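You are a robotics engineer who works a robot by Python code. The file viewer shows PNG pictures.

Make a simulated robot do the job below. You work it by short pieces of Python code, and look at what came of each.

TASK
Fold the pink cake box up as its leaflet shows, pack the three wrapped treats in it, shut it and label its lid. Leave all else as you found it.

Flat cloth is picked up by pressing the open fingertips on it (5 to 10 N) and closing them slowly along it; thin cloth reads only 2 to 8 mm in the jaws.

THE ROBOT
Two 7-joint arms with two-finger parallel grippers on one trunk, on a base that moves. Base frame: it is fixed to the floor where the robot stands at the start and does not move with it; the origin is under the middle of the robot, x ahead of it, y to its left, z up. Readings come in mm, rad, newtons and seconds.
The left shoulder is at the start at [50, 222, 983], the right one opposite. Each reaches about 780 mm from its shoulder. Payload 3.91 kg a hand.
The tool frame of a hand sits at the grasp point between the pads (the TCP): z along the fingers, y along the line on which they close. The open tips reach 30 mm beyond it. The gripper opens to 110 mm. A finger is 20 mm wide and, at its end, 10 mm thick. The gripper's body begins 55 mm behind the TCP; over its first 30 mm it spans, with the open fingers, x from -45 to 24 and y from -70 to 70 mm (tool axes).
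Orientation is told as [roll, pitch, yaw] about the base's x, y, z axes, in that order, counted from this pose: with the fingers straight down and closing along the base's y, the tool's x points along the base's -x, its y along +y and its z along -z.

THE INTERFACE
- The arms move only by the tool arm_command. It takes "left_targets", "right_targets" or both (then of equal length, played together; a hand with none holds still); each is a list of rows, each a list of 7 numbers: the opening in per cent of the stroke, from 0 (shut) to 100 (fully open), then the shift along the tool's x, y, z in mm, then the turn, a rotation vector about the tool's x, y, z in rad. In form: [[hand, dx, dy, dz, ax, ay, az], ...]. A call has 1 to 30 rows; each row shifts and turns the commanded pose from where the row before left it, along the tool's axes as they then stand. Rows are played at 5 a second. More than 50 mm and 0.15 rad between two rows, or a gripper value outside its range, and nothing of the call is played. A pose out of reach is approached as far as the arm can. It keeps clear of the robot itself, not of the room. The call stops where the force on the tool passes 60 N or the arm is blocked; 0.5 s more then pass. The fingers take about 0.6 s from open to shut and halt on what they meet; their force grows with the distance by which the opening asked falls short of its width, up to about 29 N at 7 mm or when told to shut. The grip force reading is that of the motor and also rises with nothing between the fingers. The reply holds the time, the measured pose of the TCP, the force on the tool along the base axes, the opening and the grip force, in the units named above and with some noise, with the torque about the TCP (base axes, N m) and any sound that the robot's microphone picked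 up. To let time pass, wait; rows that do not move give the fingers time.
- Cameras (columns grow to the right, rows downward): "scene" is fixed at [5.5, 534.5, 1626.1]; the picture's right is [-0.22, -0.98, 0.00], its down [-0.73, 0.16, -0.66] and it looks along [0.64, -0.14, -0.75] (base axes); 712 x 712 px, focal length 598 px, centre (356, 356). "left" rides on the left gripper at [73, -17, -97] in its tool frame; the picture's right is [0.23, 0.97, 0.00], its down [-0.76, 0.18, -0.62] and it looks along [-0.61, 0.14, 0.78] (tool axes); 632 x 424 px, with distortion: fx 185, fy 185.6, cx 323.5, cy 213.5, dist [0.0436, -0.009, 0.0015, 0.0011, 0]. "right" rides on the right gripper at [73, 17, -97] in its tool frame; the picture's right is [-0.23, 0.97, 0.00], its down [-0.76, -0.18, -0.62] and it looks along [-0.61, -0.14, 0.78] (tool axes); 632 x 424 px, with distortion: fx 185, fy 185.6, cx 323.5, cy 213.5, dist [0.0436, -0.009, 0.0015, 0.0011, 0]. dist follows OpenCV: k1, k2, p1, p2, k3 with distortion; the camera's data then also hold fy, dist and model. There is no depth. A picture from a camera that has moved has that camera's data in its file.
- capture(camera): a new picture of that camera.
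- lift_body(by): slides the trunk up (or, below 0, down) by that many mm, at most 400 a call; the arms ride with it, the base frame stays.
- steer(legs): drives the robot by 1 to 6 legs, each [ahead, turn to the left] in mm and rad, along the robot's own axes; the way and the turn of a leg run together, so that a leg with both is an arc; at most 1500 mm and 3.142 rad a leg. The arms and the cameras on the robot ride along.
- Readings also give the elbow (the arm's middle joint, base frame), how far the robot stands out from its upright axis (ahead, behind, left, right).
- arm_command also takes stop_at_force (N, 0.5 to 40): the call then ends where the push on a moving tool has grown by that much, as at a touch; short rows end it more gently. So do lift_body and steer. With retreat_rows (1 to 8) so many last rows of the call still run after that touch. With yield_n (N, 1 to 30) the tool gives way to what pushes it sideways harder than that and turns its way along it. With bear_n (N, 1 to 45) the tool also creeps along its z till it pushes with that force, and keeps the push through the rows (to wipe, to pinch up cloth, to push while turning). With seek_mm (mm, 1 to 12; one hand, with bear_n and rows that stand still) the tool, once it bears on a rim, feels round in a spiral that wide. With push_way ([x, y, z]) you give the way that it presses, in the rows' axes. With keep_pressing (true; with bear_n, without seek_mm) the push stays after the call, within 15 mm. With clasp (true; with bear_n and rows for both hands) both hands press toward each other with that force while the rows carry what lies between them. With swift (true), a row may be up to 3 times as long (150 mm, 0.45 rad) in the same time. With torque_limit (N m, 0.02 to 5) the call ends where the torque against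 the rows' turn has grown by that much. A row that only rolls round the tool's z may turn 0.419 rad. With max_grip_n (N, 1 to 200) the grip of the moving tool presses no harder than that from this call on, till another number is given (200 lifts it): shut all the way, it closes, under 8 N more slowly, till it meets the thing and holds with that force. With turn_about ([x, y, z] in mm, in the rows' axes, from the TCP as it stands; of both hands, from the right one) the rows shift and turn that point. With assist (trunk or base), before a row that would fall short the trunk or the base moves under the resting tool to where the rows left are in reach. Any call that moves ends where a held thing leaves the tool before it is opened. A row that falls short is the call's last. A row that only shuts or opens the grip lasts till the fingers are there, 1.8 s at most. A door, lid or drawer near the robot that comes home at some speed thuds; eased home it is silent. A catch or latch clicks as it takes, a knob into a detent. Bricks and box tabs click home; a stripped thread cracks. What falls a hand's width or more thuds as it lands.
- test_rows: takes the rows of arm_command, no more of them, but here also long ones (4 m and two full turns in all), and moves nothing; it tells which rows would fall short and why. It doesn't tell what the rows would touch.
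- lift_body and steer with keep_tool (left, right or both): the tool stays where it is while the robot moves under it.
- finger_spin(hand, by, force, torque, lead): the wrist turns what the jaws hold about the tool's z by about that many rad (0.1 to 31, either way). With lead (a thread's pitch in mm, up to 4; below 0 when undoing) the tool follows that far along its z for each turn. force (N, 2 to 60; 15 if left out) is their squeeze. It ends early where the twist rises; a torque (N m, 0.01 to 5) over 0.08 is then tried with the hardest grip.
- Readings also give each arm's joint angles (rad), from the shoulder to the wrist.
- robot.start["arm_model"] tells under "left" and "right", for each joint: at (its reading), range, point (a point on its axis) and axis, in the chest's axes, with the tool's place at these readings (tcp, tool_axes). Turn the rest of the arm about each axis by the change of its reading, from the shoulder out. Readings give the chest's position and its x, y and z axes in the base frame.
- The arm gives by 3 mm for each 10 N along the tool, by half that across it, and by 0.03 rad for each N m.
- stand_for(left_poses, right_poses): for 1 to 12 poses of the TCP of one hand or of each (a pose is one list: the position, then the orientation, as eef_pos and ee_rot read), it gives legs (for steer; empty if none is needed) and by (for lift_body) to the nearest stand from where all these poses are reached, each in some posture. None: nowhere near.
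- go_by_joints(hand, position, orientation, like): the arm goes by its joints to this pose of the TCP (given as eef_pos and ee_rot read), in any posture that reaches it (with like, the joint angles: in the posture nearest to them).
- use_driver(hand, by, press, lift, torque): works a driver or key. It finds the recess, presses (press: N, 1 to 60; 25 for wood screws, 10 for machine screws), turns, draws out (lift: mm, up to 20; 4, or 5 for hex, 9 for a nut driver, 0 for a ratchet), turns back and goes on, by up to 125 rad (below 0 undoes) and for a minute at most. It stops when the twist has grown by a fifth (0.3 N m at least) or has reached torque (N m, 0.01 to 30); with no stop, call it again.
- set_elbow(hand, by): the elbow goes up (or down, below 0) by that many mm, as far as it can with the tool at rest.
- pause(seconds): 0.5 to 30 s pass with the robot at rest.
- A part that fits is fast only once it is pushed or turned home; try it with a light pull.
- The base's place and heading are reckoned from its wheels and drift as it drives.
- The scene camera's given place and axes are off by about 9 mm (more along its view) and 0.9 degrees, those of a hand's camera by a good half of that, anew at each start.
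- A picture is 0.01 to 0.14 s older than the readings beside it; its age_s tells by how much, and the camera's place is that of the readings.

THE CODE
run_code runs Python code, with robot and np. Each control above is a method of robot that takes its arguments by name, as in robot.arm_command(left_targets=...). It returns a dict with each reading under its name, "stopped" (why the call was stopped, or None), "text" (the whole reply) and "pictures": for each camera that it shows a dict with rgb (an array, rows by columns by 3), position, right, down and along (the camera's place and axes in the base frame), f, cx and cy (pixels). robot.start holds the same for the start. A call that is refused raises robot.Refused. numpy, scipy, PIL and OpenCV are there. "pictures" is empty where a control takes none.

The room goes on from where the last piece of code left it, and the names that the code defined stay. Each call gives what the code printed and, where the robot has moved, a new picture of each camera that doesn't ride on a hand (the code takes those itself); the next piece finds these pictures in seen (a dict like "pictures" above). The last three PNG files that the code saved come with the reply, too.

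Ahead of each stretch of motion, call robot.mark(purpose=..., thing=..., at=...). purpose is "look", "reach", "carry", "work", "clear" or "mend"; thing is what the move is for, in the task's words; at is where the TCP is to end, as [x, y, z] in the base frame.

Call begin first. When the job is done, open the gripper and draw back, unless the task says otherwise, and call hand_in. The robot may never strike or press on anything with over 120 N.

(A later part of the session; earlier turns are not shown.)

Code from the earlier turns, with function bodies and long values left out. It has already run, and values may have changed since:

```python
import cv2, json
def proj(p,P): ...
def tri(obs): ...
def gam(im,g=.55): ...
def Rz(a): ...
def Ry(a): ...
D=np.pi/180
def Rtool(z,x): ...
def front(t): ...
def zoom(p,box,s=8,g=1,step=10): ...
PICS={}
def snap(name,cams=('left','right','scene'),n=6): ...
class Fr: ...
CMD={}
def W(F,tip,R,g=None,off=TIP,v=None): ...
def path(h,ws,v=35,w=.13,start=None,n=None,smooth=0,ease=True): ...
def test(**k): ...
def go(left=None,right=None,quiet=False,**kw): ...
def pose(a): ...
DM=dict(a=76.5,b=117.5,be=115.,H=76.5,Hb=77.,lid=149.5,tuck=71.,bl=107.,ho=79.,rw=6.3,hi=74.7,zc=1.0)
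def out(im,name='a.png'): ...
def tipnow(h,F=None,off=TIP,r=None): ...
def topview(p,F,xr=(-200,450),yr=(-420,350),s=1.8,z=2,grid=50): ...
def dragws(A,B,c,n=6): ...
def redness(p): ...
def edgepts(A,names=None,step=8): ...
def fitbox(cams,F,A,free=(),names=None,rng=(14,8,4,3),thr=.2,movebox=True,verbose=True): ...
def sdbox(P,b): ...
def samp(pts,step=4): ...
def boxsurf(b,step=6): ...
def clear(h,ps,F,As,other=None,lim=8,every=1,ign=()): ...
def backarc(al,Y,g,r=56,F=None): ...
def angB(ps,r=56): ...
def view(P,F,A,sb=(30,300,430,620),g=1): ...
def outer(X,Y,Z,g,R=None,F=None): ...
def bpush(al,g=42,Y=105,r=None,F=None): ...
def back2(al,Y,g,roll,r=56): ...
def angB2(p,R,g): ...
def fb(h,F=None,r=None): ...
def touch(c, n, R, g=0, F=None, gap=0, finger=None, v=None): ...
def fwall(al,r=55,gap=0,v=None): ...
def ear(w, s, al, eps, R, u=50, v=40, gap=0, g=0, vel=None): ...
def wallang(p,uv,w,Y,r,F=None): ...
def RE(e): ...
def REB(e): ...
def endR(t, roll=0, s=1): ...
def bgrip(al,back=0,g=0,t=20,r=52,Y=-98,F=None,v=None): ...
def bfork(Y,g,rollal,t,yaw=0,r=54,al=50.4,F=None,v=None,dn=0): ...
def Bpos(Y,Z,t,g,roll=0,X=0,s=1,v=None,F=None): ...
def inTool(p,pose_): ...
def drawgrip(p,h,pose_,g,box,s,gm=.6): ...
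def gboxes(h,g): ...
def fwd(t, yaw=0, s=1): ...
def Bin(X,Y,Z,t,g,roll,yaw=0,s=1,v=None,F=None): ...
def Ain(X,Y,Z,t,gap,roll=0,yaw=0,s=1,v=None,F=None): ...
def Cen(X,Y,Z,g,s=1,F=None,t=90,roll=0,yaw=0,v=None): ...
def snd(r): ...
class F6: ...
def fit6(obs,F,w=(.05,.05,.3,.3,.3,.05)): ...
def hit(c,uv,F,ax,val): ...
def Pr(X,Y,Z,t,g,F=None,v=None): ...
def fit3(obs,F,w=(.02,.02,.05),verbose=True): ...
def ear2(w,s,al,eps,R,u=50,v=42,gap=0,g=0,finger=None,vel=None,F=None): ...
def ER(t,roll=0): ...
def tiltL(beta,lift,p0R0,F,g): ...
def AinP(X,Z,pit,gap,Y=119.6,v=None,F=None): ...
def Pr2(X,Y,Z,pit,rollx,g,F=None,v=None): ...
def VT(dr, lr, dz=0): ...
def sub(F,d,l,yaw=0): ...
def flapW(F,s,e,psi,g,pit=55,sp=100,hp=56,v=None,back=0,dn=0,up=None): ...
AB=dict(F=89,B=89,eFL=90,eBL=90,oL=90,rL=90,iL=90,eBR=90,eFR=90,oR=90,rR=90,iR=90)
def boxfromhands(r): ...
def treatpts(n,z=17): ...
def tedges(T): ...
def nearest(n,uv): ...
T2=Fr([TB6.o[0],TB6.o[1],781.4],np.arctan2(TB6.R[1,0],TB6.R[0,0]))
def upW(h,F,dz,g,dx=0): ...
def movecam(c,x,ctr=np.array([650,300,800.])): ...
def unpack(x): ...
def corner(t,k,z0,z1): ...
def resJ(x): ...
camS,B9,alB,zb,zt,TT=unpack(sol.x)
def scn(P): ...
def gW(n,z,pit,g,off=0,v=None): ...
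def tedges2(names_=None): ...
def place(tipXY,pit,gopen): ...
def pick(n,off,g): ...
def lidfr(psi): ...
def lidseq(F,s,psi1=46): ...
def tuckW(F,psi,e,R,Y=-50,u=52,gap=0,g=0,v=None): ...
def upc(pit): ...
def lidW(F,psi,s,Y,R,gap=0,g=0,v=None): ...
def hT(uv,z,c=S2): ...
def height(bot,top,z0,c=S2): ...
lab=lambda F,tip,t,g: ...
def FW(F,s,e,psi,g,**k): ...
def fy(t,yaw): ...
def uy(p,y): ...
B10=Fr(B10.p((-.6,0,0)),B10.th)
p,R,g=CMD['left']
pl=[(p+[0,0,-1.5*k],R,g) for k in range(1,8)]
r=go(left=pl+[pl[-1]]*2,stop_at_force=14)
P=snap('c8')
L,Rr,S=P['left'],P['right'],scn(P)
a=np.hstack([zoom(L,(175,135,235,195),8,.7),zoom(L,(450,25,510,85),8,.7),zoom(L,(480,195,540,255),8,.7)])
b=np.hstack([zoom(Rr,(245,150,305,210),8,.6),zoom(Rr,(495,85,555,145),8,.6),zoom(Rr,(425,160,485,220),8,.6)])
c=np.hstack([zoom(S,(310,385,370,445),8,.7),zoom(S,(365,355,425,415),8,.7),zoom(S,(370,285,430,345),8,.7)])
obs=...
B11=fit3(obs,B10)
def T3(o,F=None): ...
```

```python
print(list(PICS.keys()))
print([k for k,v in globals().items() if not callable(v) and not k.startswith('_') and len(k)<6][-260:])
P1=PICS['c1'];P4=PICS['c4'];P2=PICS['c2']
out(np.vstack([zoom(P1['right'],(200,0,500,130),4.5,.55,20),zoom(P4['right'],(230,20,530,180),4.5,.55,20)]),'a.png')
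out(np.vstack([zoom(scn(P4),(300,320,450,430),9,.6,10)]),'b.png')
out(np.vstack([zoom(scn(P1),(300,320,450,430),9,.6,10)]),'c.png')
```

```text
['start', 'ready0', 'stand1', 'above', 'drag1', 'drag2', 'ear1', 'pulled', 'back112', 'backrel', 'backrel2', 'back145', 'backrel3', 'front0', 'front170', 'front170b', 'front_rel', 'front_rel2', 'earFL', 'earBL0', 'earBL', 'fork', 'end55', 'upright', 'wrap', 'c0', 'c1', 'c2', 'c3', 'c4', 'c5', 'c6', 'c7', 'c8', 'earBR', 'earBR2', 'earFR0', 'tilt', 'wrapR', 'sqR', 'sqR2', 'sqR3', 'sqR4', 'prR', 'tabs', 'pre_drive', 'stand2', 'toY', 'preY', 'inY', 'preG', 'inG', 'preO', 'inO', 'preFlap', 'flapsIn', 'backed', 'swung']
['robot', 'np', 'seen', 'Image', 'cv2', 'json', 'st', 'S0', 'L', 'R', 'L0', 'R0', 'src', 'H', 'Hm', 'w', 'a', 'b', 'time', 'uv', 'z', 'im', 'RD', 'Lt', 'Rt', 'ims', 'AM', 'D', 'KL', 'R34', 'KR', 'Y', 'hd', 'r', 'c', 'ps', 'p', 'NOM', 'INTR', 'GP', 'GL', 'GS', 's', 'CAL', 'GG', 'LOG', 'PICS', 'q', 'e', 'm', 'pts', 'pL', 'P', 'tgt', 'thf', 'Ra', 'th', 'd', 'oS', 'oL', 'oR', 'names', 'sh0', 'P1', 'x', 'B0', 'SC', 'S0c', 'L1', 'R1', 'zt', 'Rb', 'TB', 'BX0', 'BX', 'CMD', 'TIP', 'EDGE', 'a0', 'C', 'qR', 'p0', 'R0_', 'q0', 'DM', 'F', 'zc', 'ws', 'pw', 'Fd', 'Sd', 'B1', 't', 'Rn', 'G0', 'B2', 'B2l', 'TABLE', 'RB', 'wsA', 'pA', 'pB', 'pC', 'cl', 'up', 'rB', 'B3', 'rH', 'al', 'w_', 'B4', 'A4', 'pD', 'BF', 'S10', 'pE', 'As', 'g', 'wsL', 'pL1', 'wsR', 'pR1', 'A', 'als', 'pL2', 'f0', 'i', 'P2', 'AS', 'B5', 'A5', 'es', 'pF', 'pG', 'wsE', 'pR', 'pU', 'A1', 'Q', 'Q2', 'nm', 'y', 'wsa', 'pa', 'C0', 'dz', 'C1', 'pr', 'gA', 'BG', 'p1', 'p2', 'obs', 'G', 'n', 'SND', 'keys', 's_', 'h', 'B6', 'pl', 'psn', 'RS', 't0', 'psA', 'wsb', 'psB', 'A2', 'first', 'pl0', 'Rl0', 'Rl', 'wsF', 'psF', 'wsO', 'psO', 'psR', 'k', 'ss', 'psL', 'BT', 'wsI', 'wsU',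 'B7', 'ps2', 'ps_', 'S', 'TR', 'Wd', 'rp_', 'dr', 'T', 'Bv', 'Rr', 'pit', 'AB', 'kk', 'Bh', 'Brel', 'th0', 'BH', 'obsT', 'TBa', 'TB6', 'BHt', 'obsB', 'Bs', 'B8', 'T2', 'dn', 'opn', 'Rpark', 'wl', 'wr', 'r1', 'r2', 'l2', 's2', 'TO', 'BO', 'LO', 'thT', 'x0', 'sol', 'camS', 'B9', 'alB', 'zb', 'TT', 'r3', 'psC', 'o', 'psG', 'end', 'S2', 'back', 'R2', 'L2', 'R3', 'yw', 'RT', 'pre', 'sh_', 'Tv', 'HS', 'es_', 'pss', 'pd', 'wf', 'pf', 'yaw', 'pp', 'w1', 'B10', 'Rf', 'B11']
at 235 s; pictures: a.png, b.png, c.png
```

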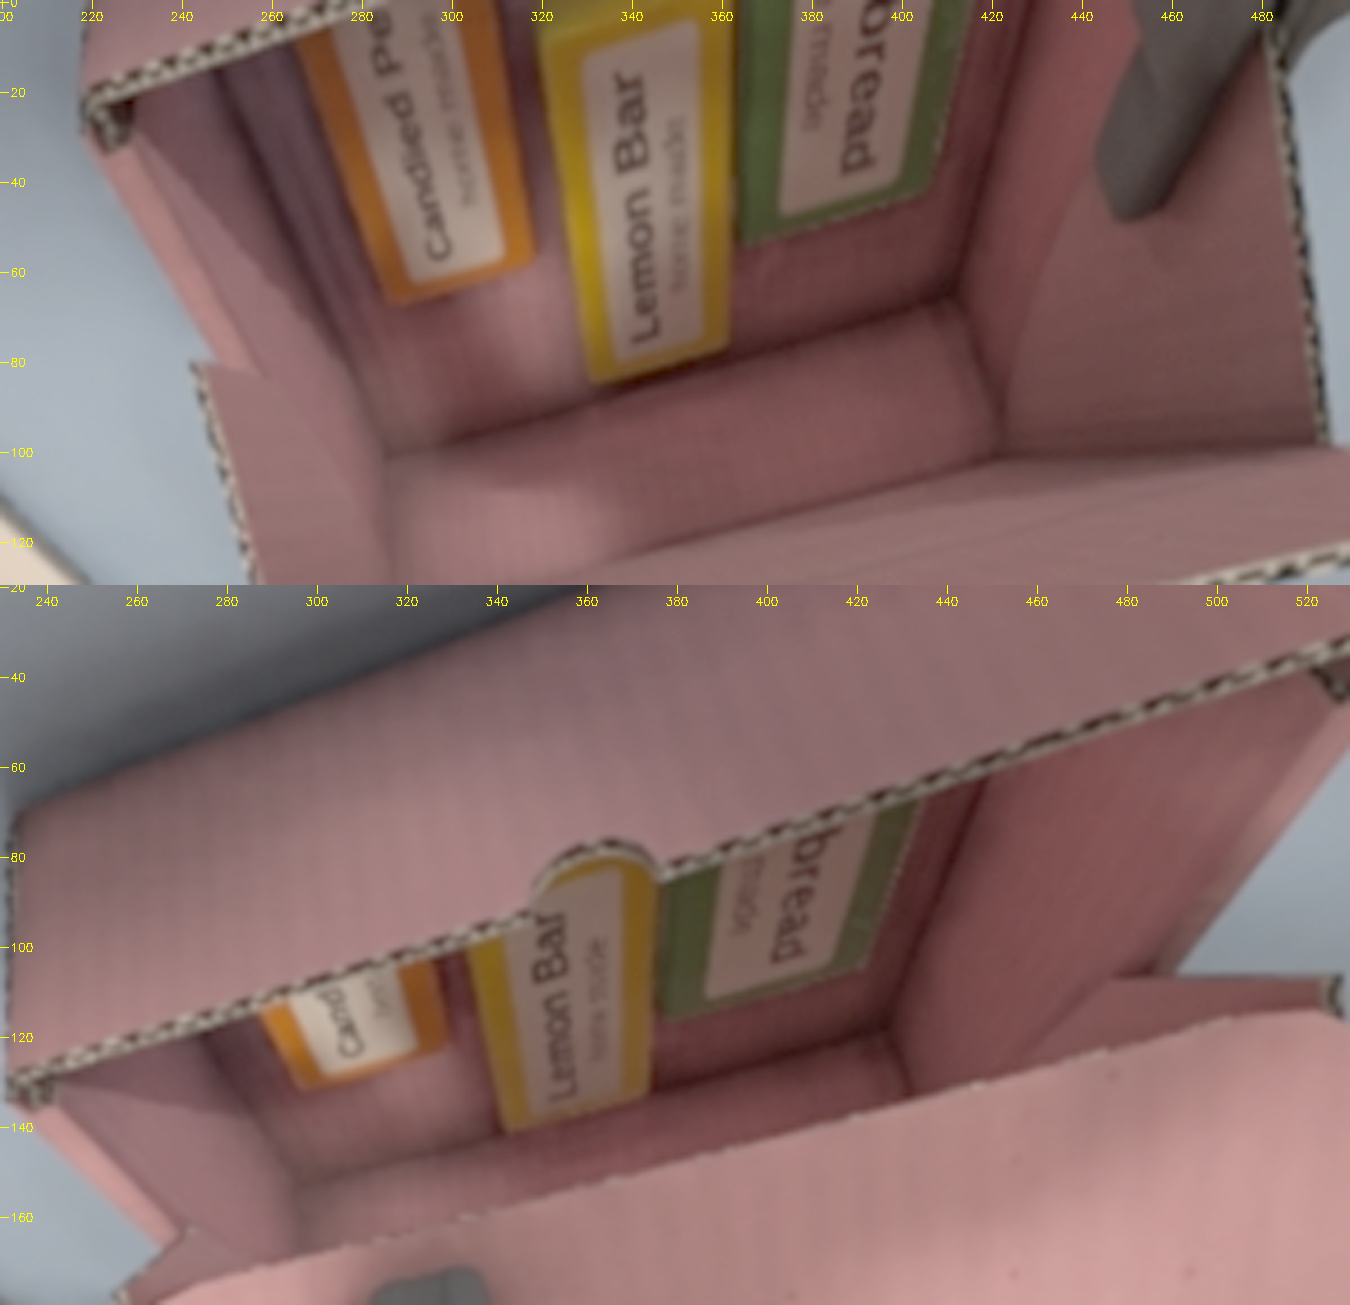

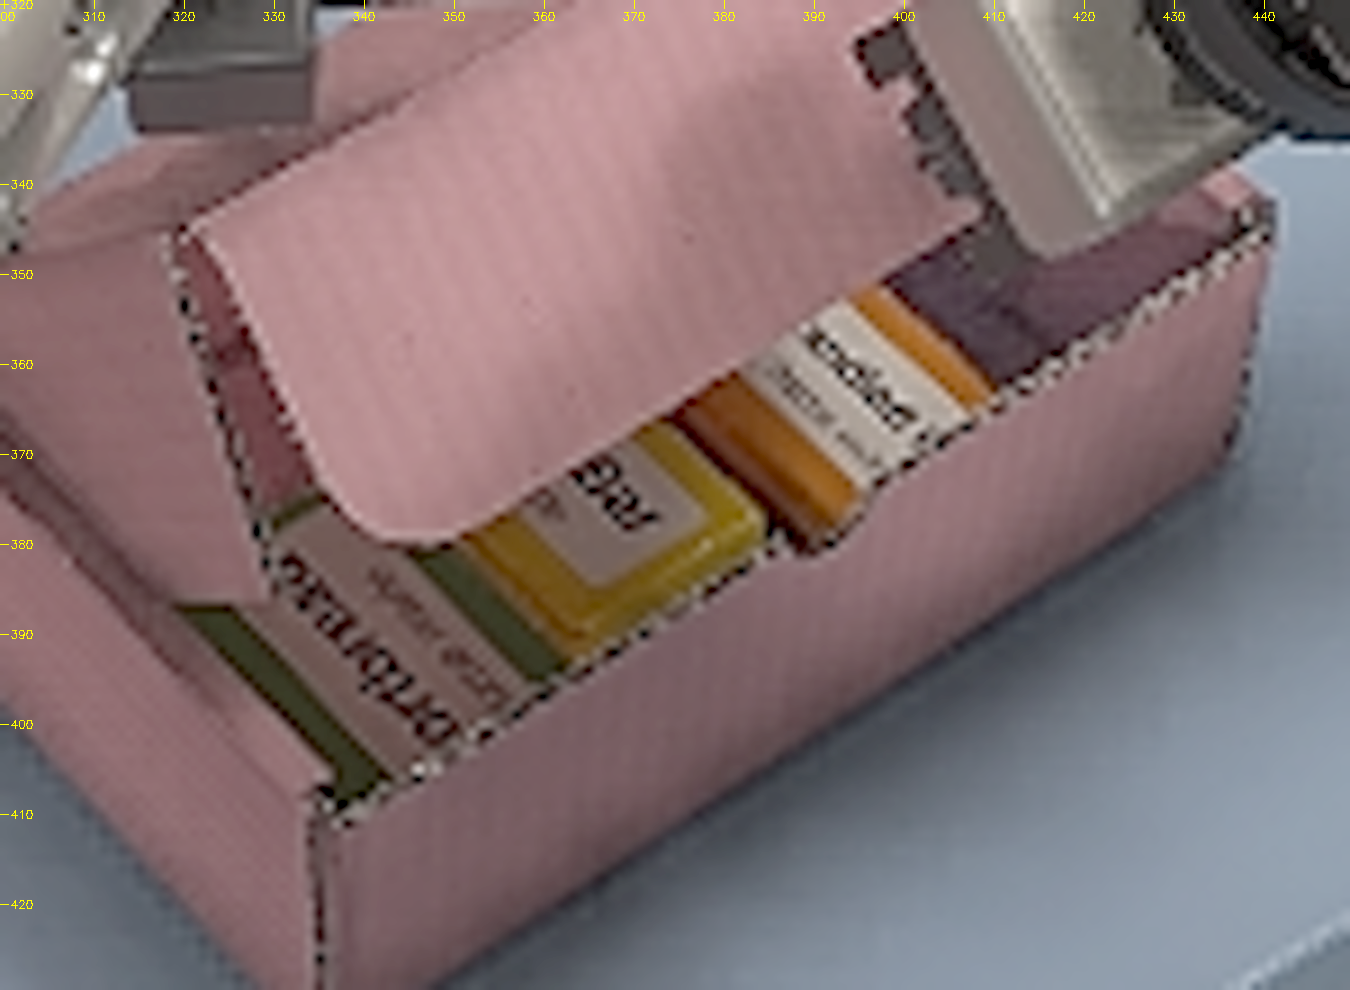

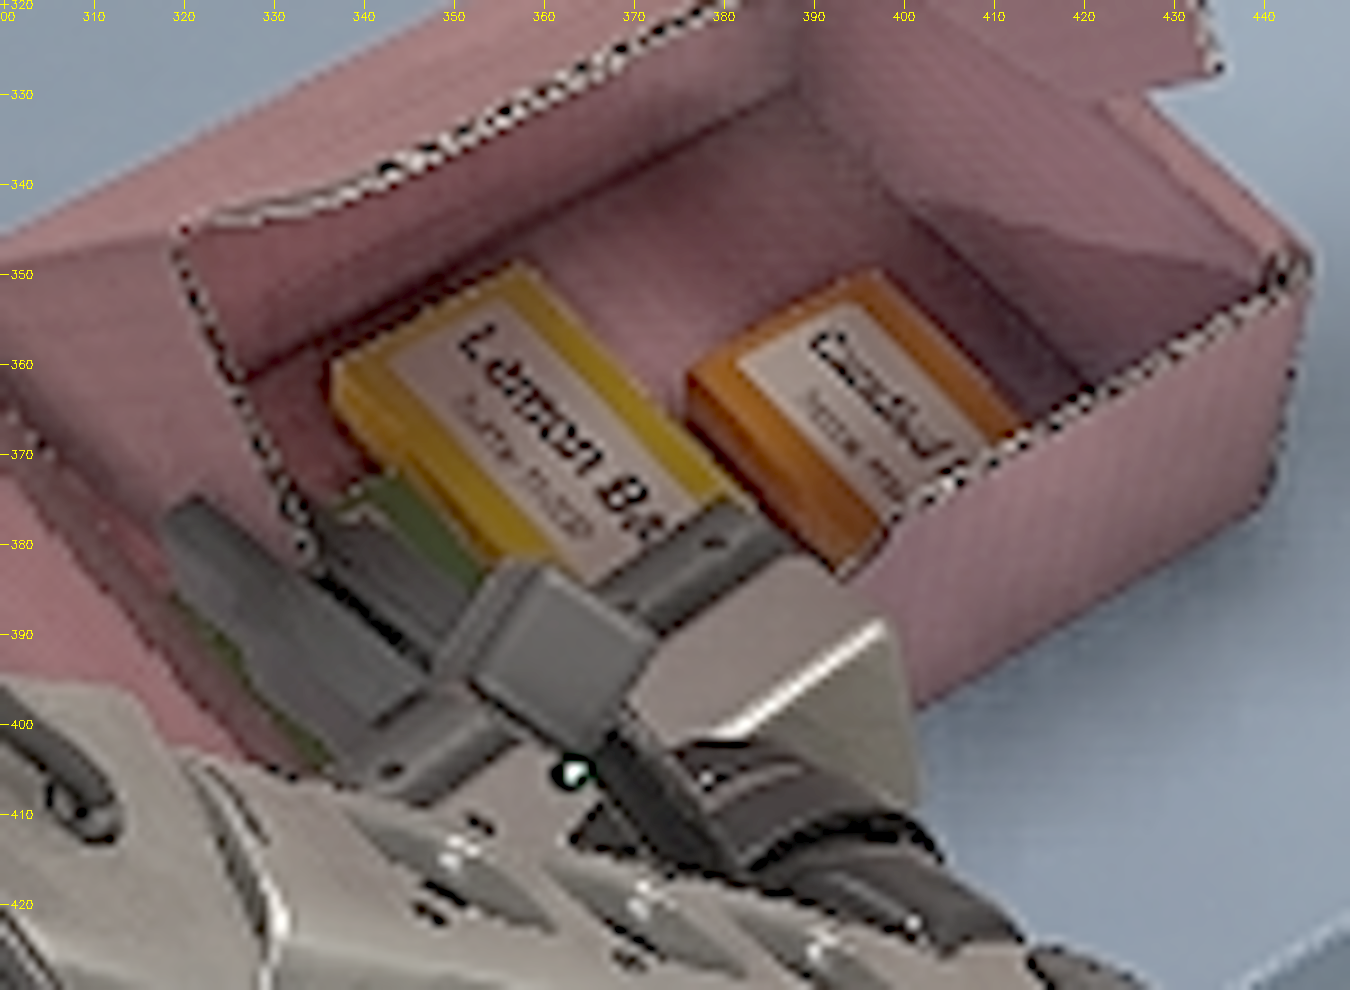

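```python
print(TT)
S1=scn(P1);S4=scn(P4)
print('orange rear R',T3([(P1['right'],287.5,67.5),(S1,396.5,349)],B9),'rear L',T3([(P1['right'],319,59),(S1,376,360)],B9))
print('yellow rear R',T3([(P1['right'],331,84.5),(S1,357.5,348.3)],B9),'rear L',T3([(P1['right'],362,77),(S1,336.5,360.5)],B9))
for z in (14,18,22):
    print(z,'green c1',[np.round(hit(P1['right'],uv,B9,2,z),1) for uv in[(364.5,54.5),(407,42.5)]],'c4',[np.round(hit(P4['right'],uv,B10,2,z),1) for uv in[(376,116.5),(422.5,105)]])
    print(z,'orange c1',[np.round(hit(P1['right'],uv,B9,2,z),1) for uv in[(287.5,67.5),(319,59)]],'c4',[np.round(hit(P4['right'],uv,B10,2,z),1) for uv in[(296.5,132),(329.5,122.5)]])
ims=[]
for nm in('inG','inO','preFlap'):
    ims.append(np.hstack([gam(PICS[nm]['left']['rgb'],.6),gam(PICS[nm]['right']['rgb'],.6)]))
out(np.vstack(ims))
```

```text
{'green': array([ 227.41495204, -824.97382198,  -11.83872169,   98.34134493,   56.78341184]), 'yellow': array([ 370.33946648, -818.66551108,  -51.88988867,   97.43836061,   49.68855789]), 'orange': array([ 104.97211898, -801.78002282,  -48.46072734,   86.4807264 ,   49.41191069])}
orange rear R [ 13.5 -81.2  20.7] rear L [ 17.3 -35.4  17. ]
yellow rear R [ 59.9 -24.5  17.4] rear L [59.3 25.1 18.8]
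14 green c1 [array([33.1, 29.1, 14. ]), array([35.2, 87.6, 14. ])] c4 [array([26.8, 27.7, 14. ]), array([30.8, 88. , 14. ])]
14 orange c1 [array([ 18.7, -82.5,  14. ]), array([ 20.4, -35.5,  14. ])] c4 [array([ 12.8, -84.2,  14. ]), array([ 13. , -35.6,  14. ])]
18 green c1 [array([30.3, 28.3, 18. ]), array([32.3, 86. , 18. ])] c4 [array([22.2, 26.7, 18. ]), array([26.1, 85.7, 18. ])]
18 orange c1 [array([ 16. , -81.7,  18. ]), array([ 17.7, -35.4,  18. ])] c4 [array([  8.5, -82.8,  18. ]), array([  8.7, -35.3,  18. ])]
22 green c1 [array([27.4, 27.5, 22. ]), array([29.4, 84.4, 22. ])] c4 [array([17.5, 25.7, 22. ]), array([21.3, 83.5, 22. ])]
22 orange c1 [array([ 13.3, -81. ,  22. ]), array([ 15. , -35.3,  22. ])] c4 [array([  4.1, -81.5,  22. ]), array([  4.3, -34.9,  22. ])]
at 235 s; pictures: a.png
```

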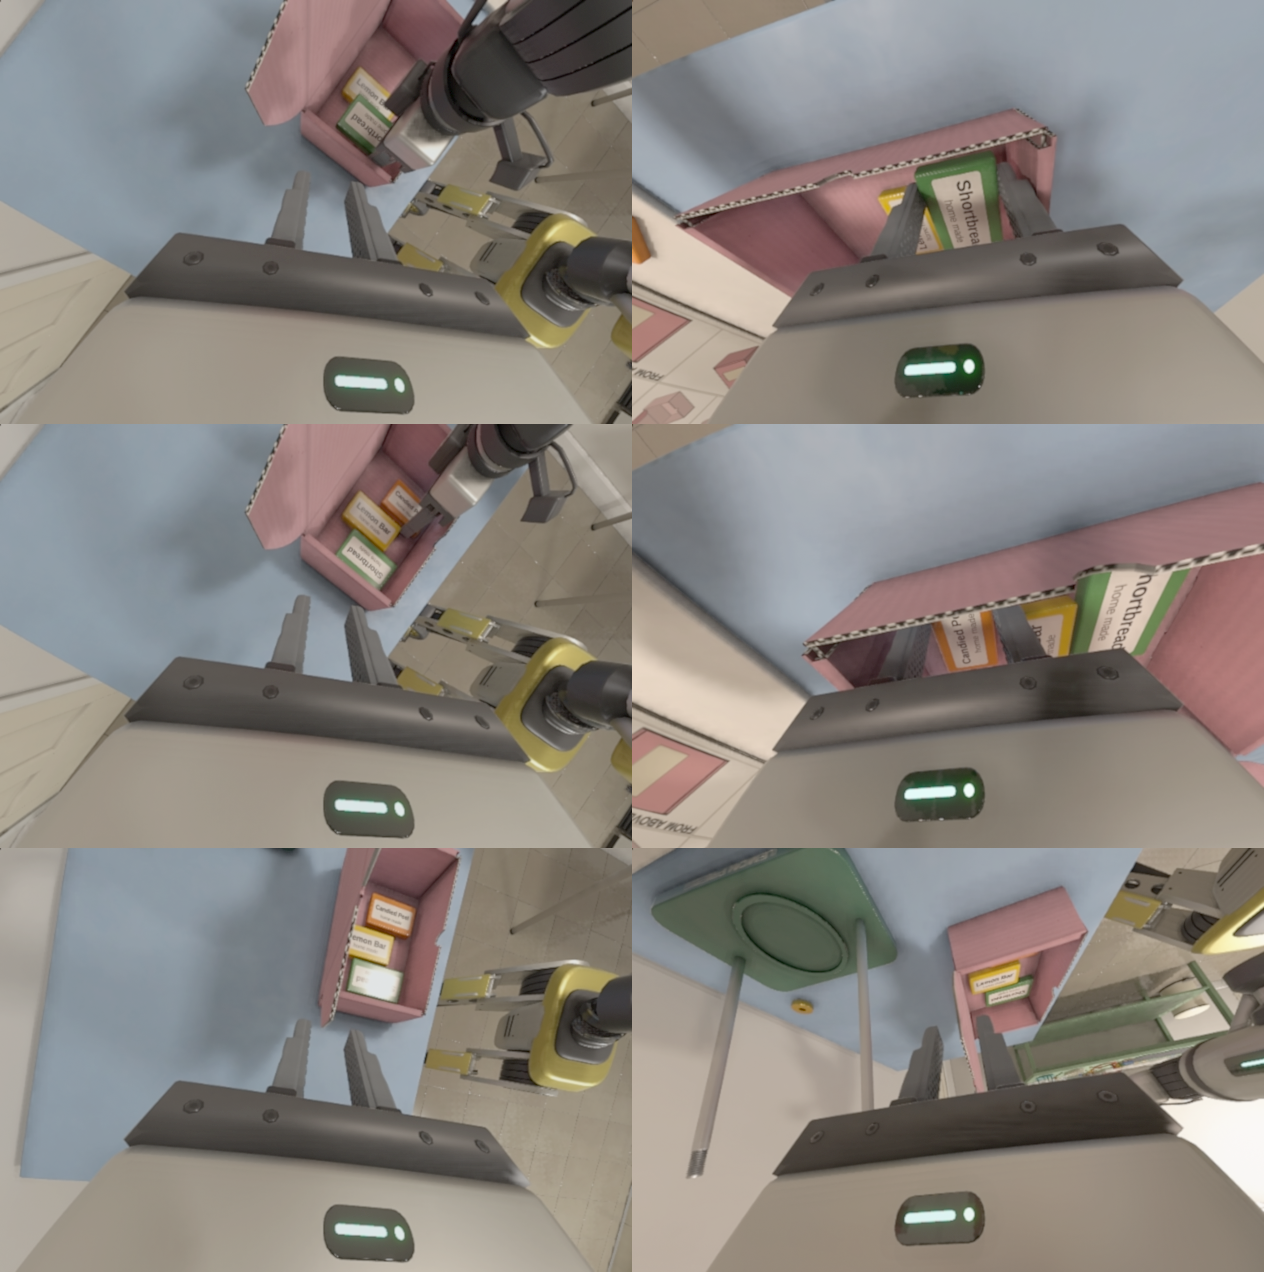

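```python
def pv(cam,F,z,x0=-90,x1=90,y0=-125,y1=125,s=2.2,g=.6):
    xs=np.arange(x1,x0,-1/s);ys=np.arange(y1,y0,-1/s)
    X,Y_=np.meshgrid(xs,ys,indexing='ij');pts=F.p(np.c_[X.ravel(),Y_.ravel(),np.full(X.size,z)])
    uv=np.array(proj(cam,pts));uv=uv[0] if uv.ndim==3 else uv
    im=cv2.remap(cam['rgb'],uv[:,0].reshape(X.shape).astype('f4'),uv[:,1].reshape(X.shape).astype('f4'),cv2.INTER_CUBIC)
    im=np.ascontiguousarray(gam(im,g))
    for x in range(-80,90,20):
        r_=int((x1-x)*s);cv2.line(im,(0,r_),(im.shape[1],r_),(0,255,255) if x==0 else (255,255,255),1) if x in(0,20,40,60) else None;cv2.putText(im,str(x),(2,r_),0,.4,(255,255,0),1)
    return im
seq=[('inO',B9),('preFlap',B9),('flapsIn',B9),('backed',B9),('swung',B9),('c0',B9),('c1',B9),('c3',B9),('c4',B10)]
ims=[]
for nm,F in seq:
    im=pv(scn(PICS[nm]),F,18);cv2.putText(im,nm,(200,20),0,.6,(255,255,0),2);ims.append(im)
out(np.vstack([np.hstack(ims[i:i+3]) for i in(0,3,6)]))
ims=[]
for nm,c,F in[('inO','left',B9),('preFlap','left',B9),('c1','right',B9),('c2','right',B9),('c3','right',B9),('c4','right',B10)]:
    im=pv(PICS[nm][c],F,18);cv2.putText(im,nm,(200,20),0,.6,(255,255,0),2);ims.append(im)
out(np.vstack([np.hstack(ims[i:i+3]) for i in(0,3)]),'b.png')
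```

```text
at 235 s; pictures: a.png, b.png
```

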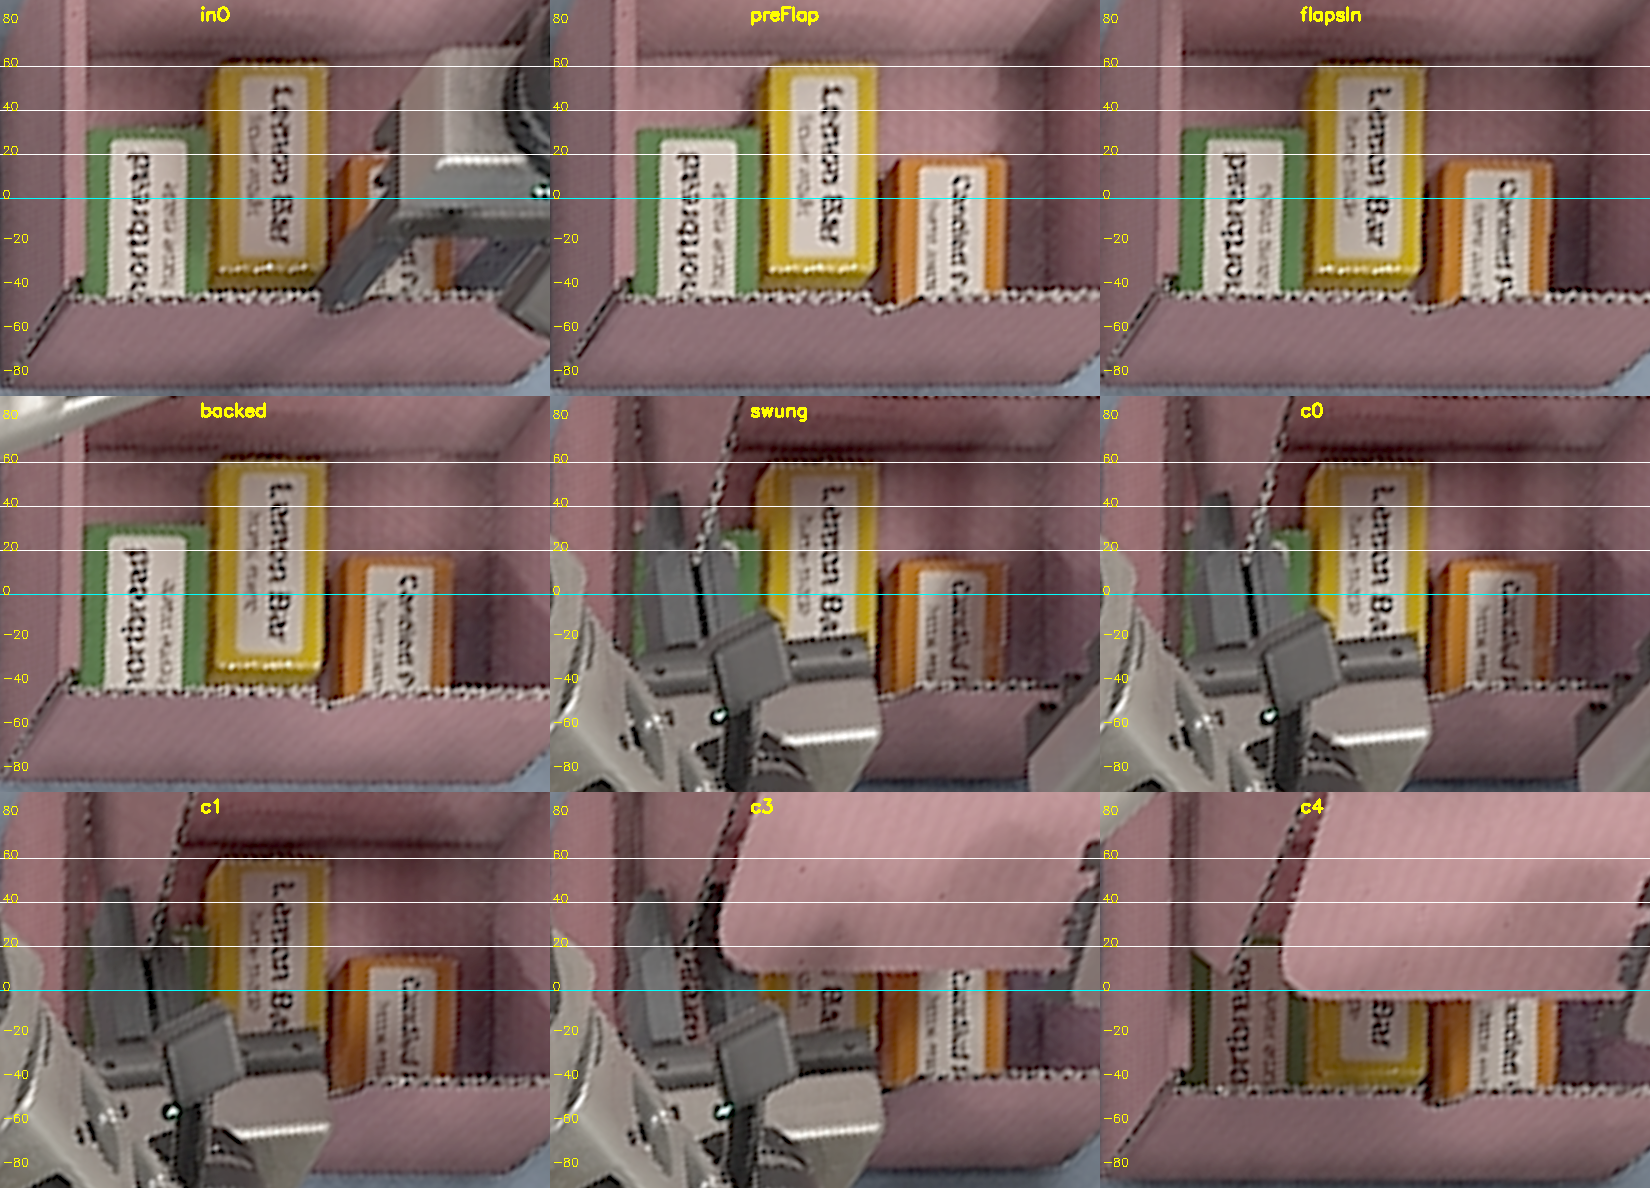

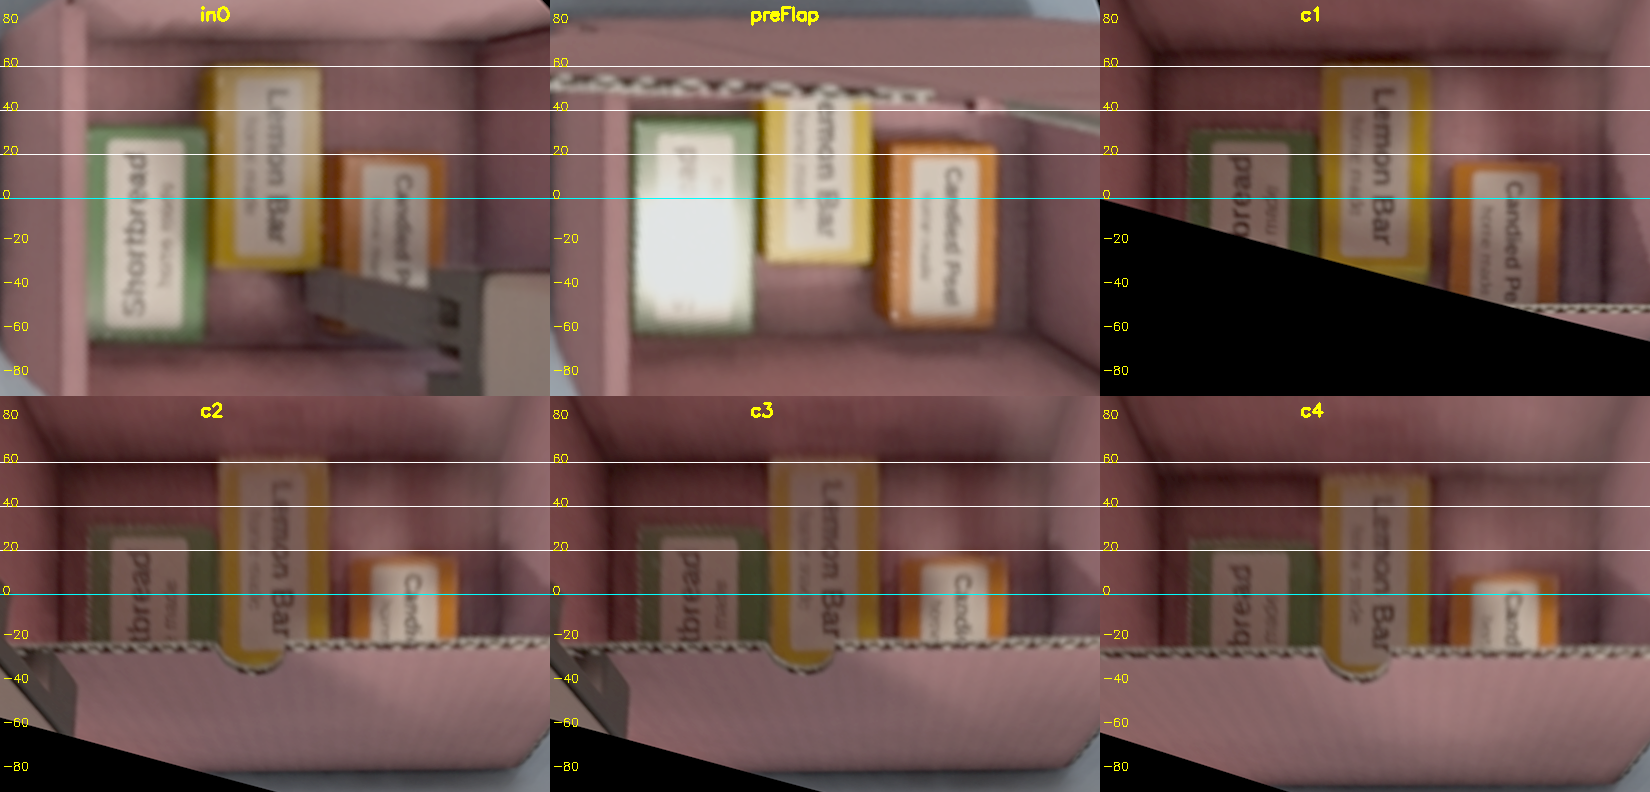

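```python
B11=Fr(B11.p((-1,0,0)),B11.th)
print('box in table frame',np.round(T2.inv(B11.o),1),np.round((B11.th-T2.th)/D,1))
def tiltF(th,F=None):
    F=F or B11;piv=np.array([77.2,0,0]);Rt_=Ry(th*D)
    return F6(F.p(piv-Rt_@piv),F.R@Rt_)
print(np.round(B11.inv(tiltF(45).p((-76,0,0))),1))
A=dict(AB,F=87,B=89.5,lid=86.3,tuck=94,dL=90,dR=90)
def labR(t,yaw=0): return Rz(yaw*D)@Rtool((np.cos(t*D),0,-np.sin(t*D)),(0,1,0))
def claspW(h,th,Rh,X=-40,z=42,gap=0,g=0,k=1.):
    s=1 if h=='left' else -1
    return touch(np.array([X,s*117.85,z]),np.array([0,s,0.]),Ry(-(1-k)*th*D)@Rh,g,F=tiltF(th),gap=gap)
ths=np.linspace(0,55,8)
for nm,RL_,RR_ in[('a',uy(25,-25),labR(22,20)),('b',uy(30,-30),Rz(28*D)@front(50)),('c',uy(20,-35),labR(20,35))]:
  for k in(1,.6):
    pl=[pose(claspW('left',t,RL_,k=k)) for t in ths];pr=[pose(claspW('right',t,RR_,k=k)) for t in ths]
    print('---',nm,k)
    Fs=[tiltF(t) for t in ths]
    clear('left',pl,Fs,A,other=pr,lim=6,ign=('oL','eFL','iL'),every=7);clear('right',pr,Fs,A,lim=6,ign=('oR','eFR','iR'),every=7)
    l0=path('left',[W(B11,(10,130,105),uy(50,-28),0),claspW('left',0,RL_)],n=8);r0=path('right',[W(B11,(-95,-140,90),RR_,0),claspW('right',0,RR_)],n=8)
    test(left=l0+pl,right=r0+pr)
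```

```text
box in table frame [ 176.1 -461.2    0. ] 2.8
[-31.1  -0.  108.3]
--- a 1
test: left hand would fall short: row 7, 8, 9 (row 7: joint 5 at its end (1 is at the shoulder); short by 5.0 mm and 0.017 rad; another posture of the arm reaches the last pose; with assist the robot looks for a place from which the rows are in reach)
--- a 0.6
test: left hand would fall short: row 7, 8, 9 (row 7: joint 5 at its end (1 is at the shoulder); short by 5.0 mm and 0.017 rad; another posture of the arm reaches the last pose; with assist the robot looks for a place from which the rows are in reach)
--- b 1
test: every row is in reach
--- b 0.6
test: every row is in reach
--- c 1
test: every row is in reach
--- c 0.6
test: every row is in reach
at 235 s; pictures: scene
```

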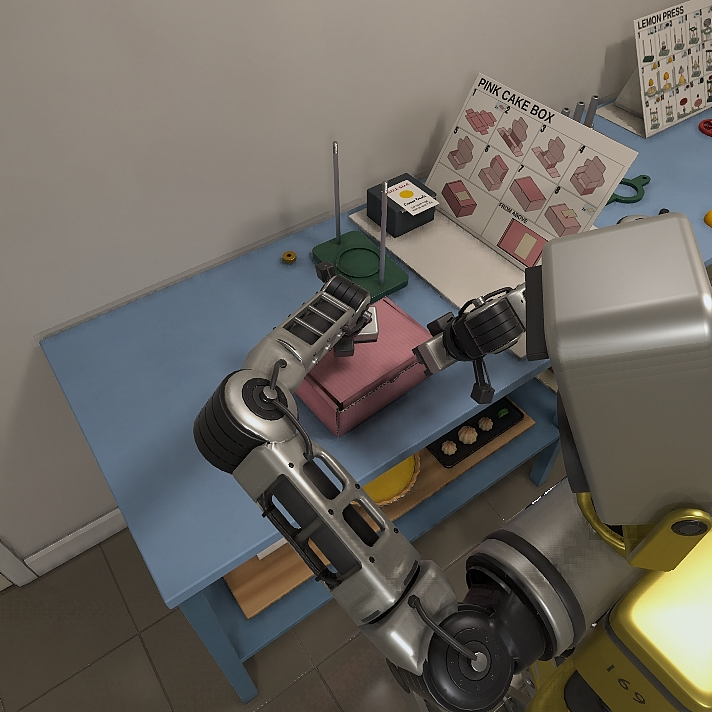

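```python
Rl=B11.R.T@CMD['left'][1]
pl=path('left',[W(B11,(21,40,102),Rl,0),W(B11,(-5,118,102),uy(58,-30),0)],v=35,smooth=.5)
robot.mark(purpose='mend',thing='pink cake box: treats under the tuck flap',at=[float(x) for x in pl[-1][0]])
r=go(left=pl);print(snd(r),fb('left',B11))
P8=PICS['c8'];P=snap('c9',n=10)
def shift(a,b,box):
    x0,y0,x1,y1=box;g=lambda p:cv2.GaussianBlur(p['rgb'][y0:y1,x0:x1].astype('f4').mean(2),(0,0),.8)
    A_,B_=g(a),g(b);M=np.eye(2,3,dtype='f4')
    try: cc,M=cv2.findTransformECC(A_,B_,M,cv2.MOTION_TRANSLATION,(3,200,1e-6))
    except Exception as e: return None
    return np.round(M[:,2],2)
print('lid corner',shift(P8['right'],P['right'],(520,120,545,140)),'wall corner',shift(P8['right'],P['right'],(530,90,560,114)),'notch',shift(P8['right'],P['right'],(360,125,400,152)))
out(np.vstack([np.hstack([zoom(Q['right'],(495,85,555,145),8,.6),zoom(Q['right'],(245,150,305,210),8,.6),zoom(scn(Q),(310,385,370,445),8,.7)]) for Q in(P8,P)]))
out(zoom(P['left'],(100,0,632,320),2.5,.8,20),'b.png')
```

```text
t 236.3 stopped: None
  left eef_pos=[634.2, 477.6, 909.5] ee_rot=[0.004, 0.538, 3.089] contact_force=[-0.2, 0.8, 0.5] finger_gap=0.1 joint angles=[2.175, 0.559, -2.21, 1.854, -1.545, 0.766, 0.817] elbow=[310.8, 627.0, 1172.4]
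  right eef_pos=[628.1, 275.6, 915.3] ee_rot=[0.001, -0.607, 0.412] contact_force=[0.3, -0.6, 0.3] finger_gap=0.2 joint angles=[1.703, 0.593, -1.564, 2.201, 1.1, -1.592, 1.6] elbow=[637.2, -37.4, 1066.8]
   left joints allow a turn about the tool's z of [3.665, -2.269]
   robot x, y, heading [207.8, 183.0, 0.413]
   stands out [542.0, 293.0, 437.0, 428.0]
   chest position [207.5, 182.9, 1034.0]
   stops so far 1, the hardest at 62 N
   left measured-commanded [-3.4  2.9  0.7] 0.021
[] (array([0.2, 0.8, 0.5]), array([-0.  , -0.01,  0.03]))
lid corner [-18.44  -7.66] wall corner [-0.09  0.22] notch [-0.11 -0.18]
at 236 s; pictures: scene, a.png, b.png
```

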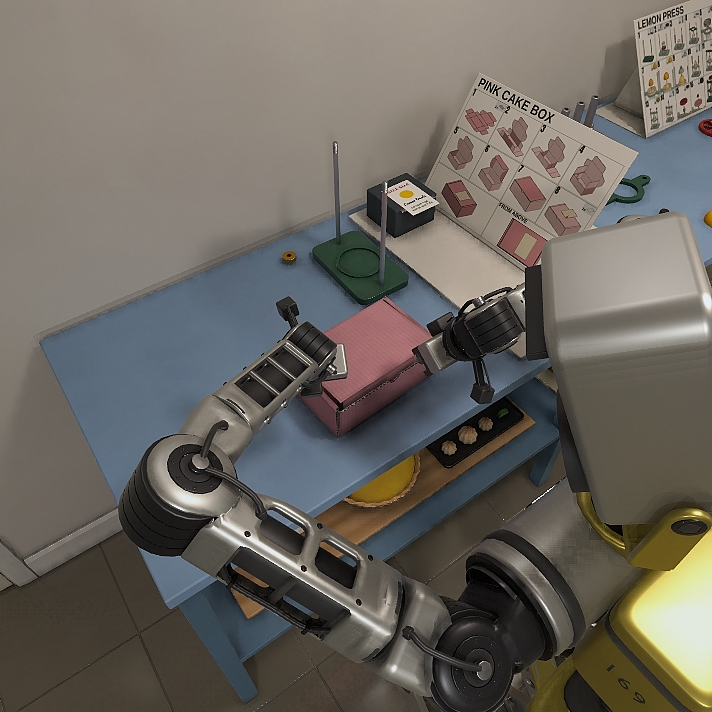

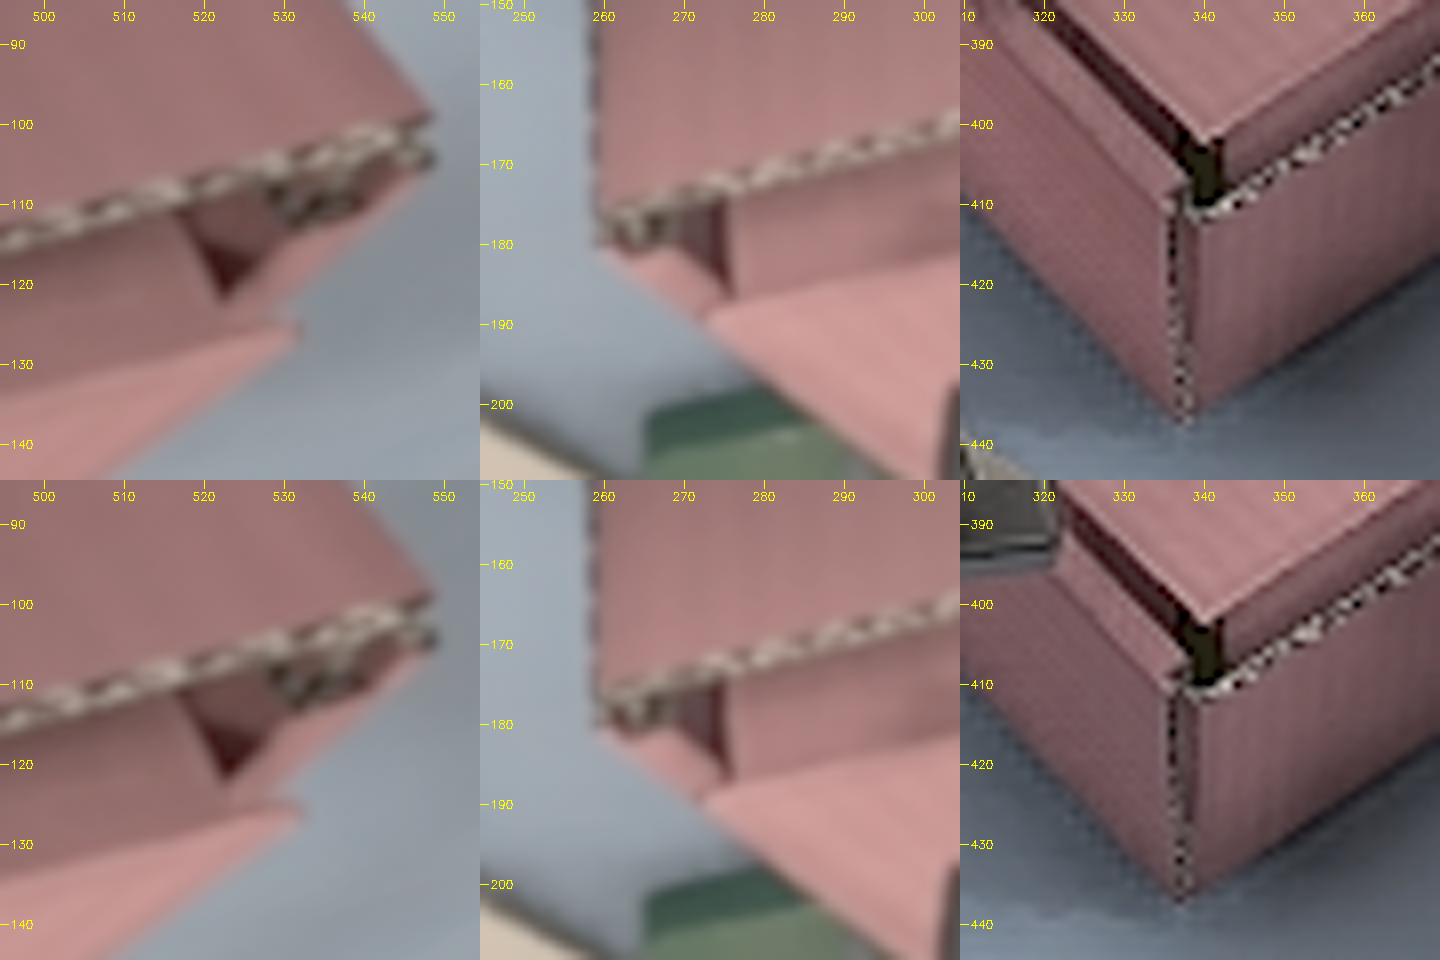

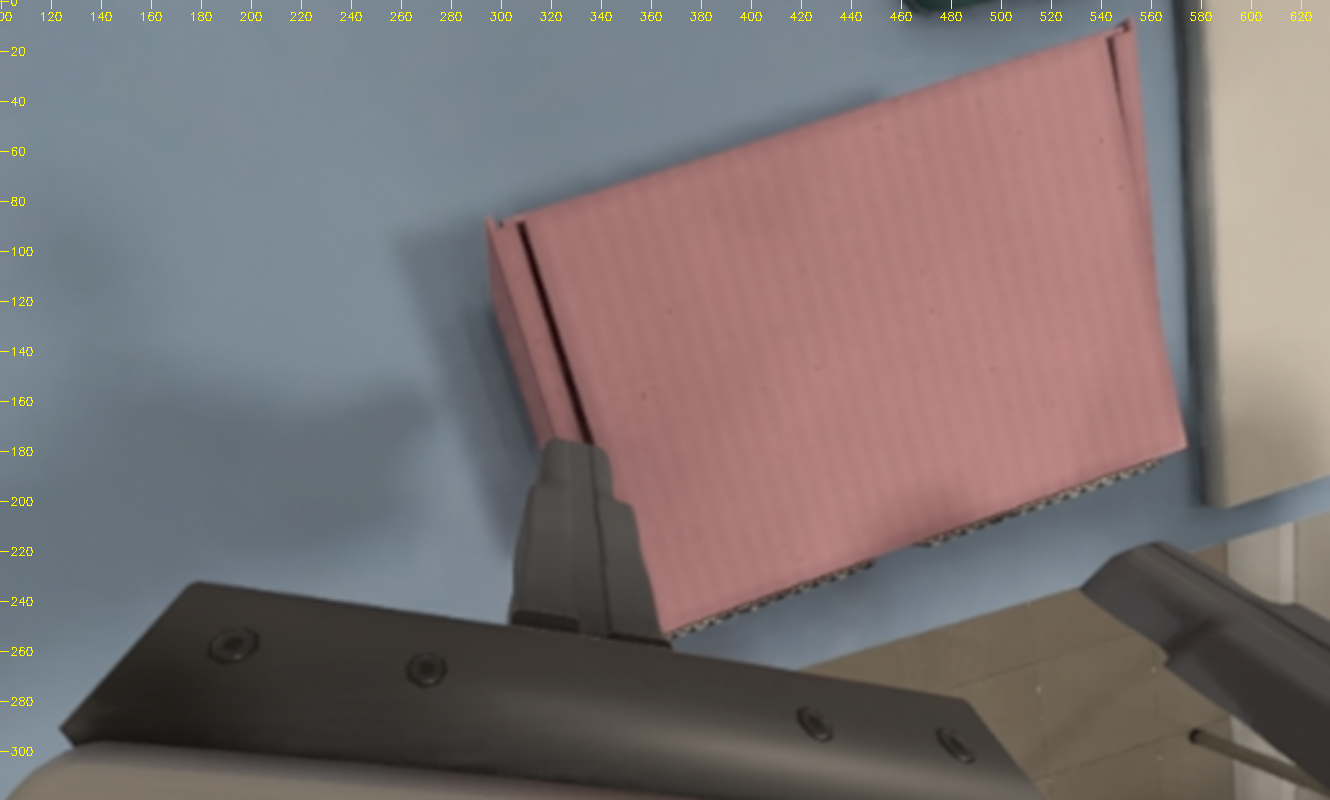

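```python
RL_=uy(32,-30);RR_=Rz(28*D)@front(48)
cw=lambda h,th,gap:claspW(h,th,RL_ if h=='left' else RR_,gap=gap,X=-42,z=42)
wl=[W(B11,(-25,145,88),uy(45,-30),0),cw('left',0,12),cw('left',0,3)]
wr=[W(B11,(-100,-128,92),Rz(14*D)@front(42),0),W(B11,(-70,-146,62),RR_,0),cw('right',0,10),cw('right',0,3)]
pl=path('left',wl,n=9,smooth=.5);pr=path('right',wr,n=9,smooth=.5)
clear('left',path('left',wl,n=24,smooth=.5),B11,A,lim=6);clear('right',path('right',wr,n=24,smooth=.5),B11,A,lim=6)
ths=np.linspace(0,55,12)
tl=[pose(cw('left',t,-4)) for t in ths];tr=[pose(cw('right',t,-4)) for t in ths]
test(left=pl+tl,right=pr+tr)
# room behind: lemon press base
S=scn(P);L=P['left'];L8=P8['left']
for t in(45,50,55): print(t,[np.round(T2.inv(tiltF(t).p(q))) for q in[(77,-119,81),(77,-119,40),(-77,-119,89)]])
out(np.hstack([zoom(S,(330,260,420,320),8,.6),zoom(PICS['c4']['left'],(390,0,480,60),8,.6)]))
```

```text
23 [-42. 133.  42.] {'f+:oL': 4.5}
23 [ -42. -134.   42.] {'f+:oR': 4.3}
test: every row is in reach
45 [array([ 316., -574.,   57.]), array([ 287., -575.,   28.]), array([ 213., -579.,  172.])]
50 [array([ 321., -573.,   52.]), array([ 289., -575.,   26.]), array([ 228., -578.,  175.])]
55 [array([ 325., -573.,   47.]), array([ 292., -575.,   23.]), array([ 243., -577.,  177.])]
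at 236 s; pictures: scene, a.png
```

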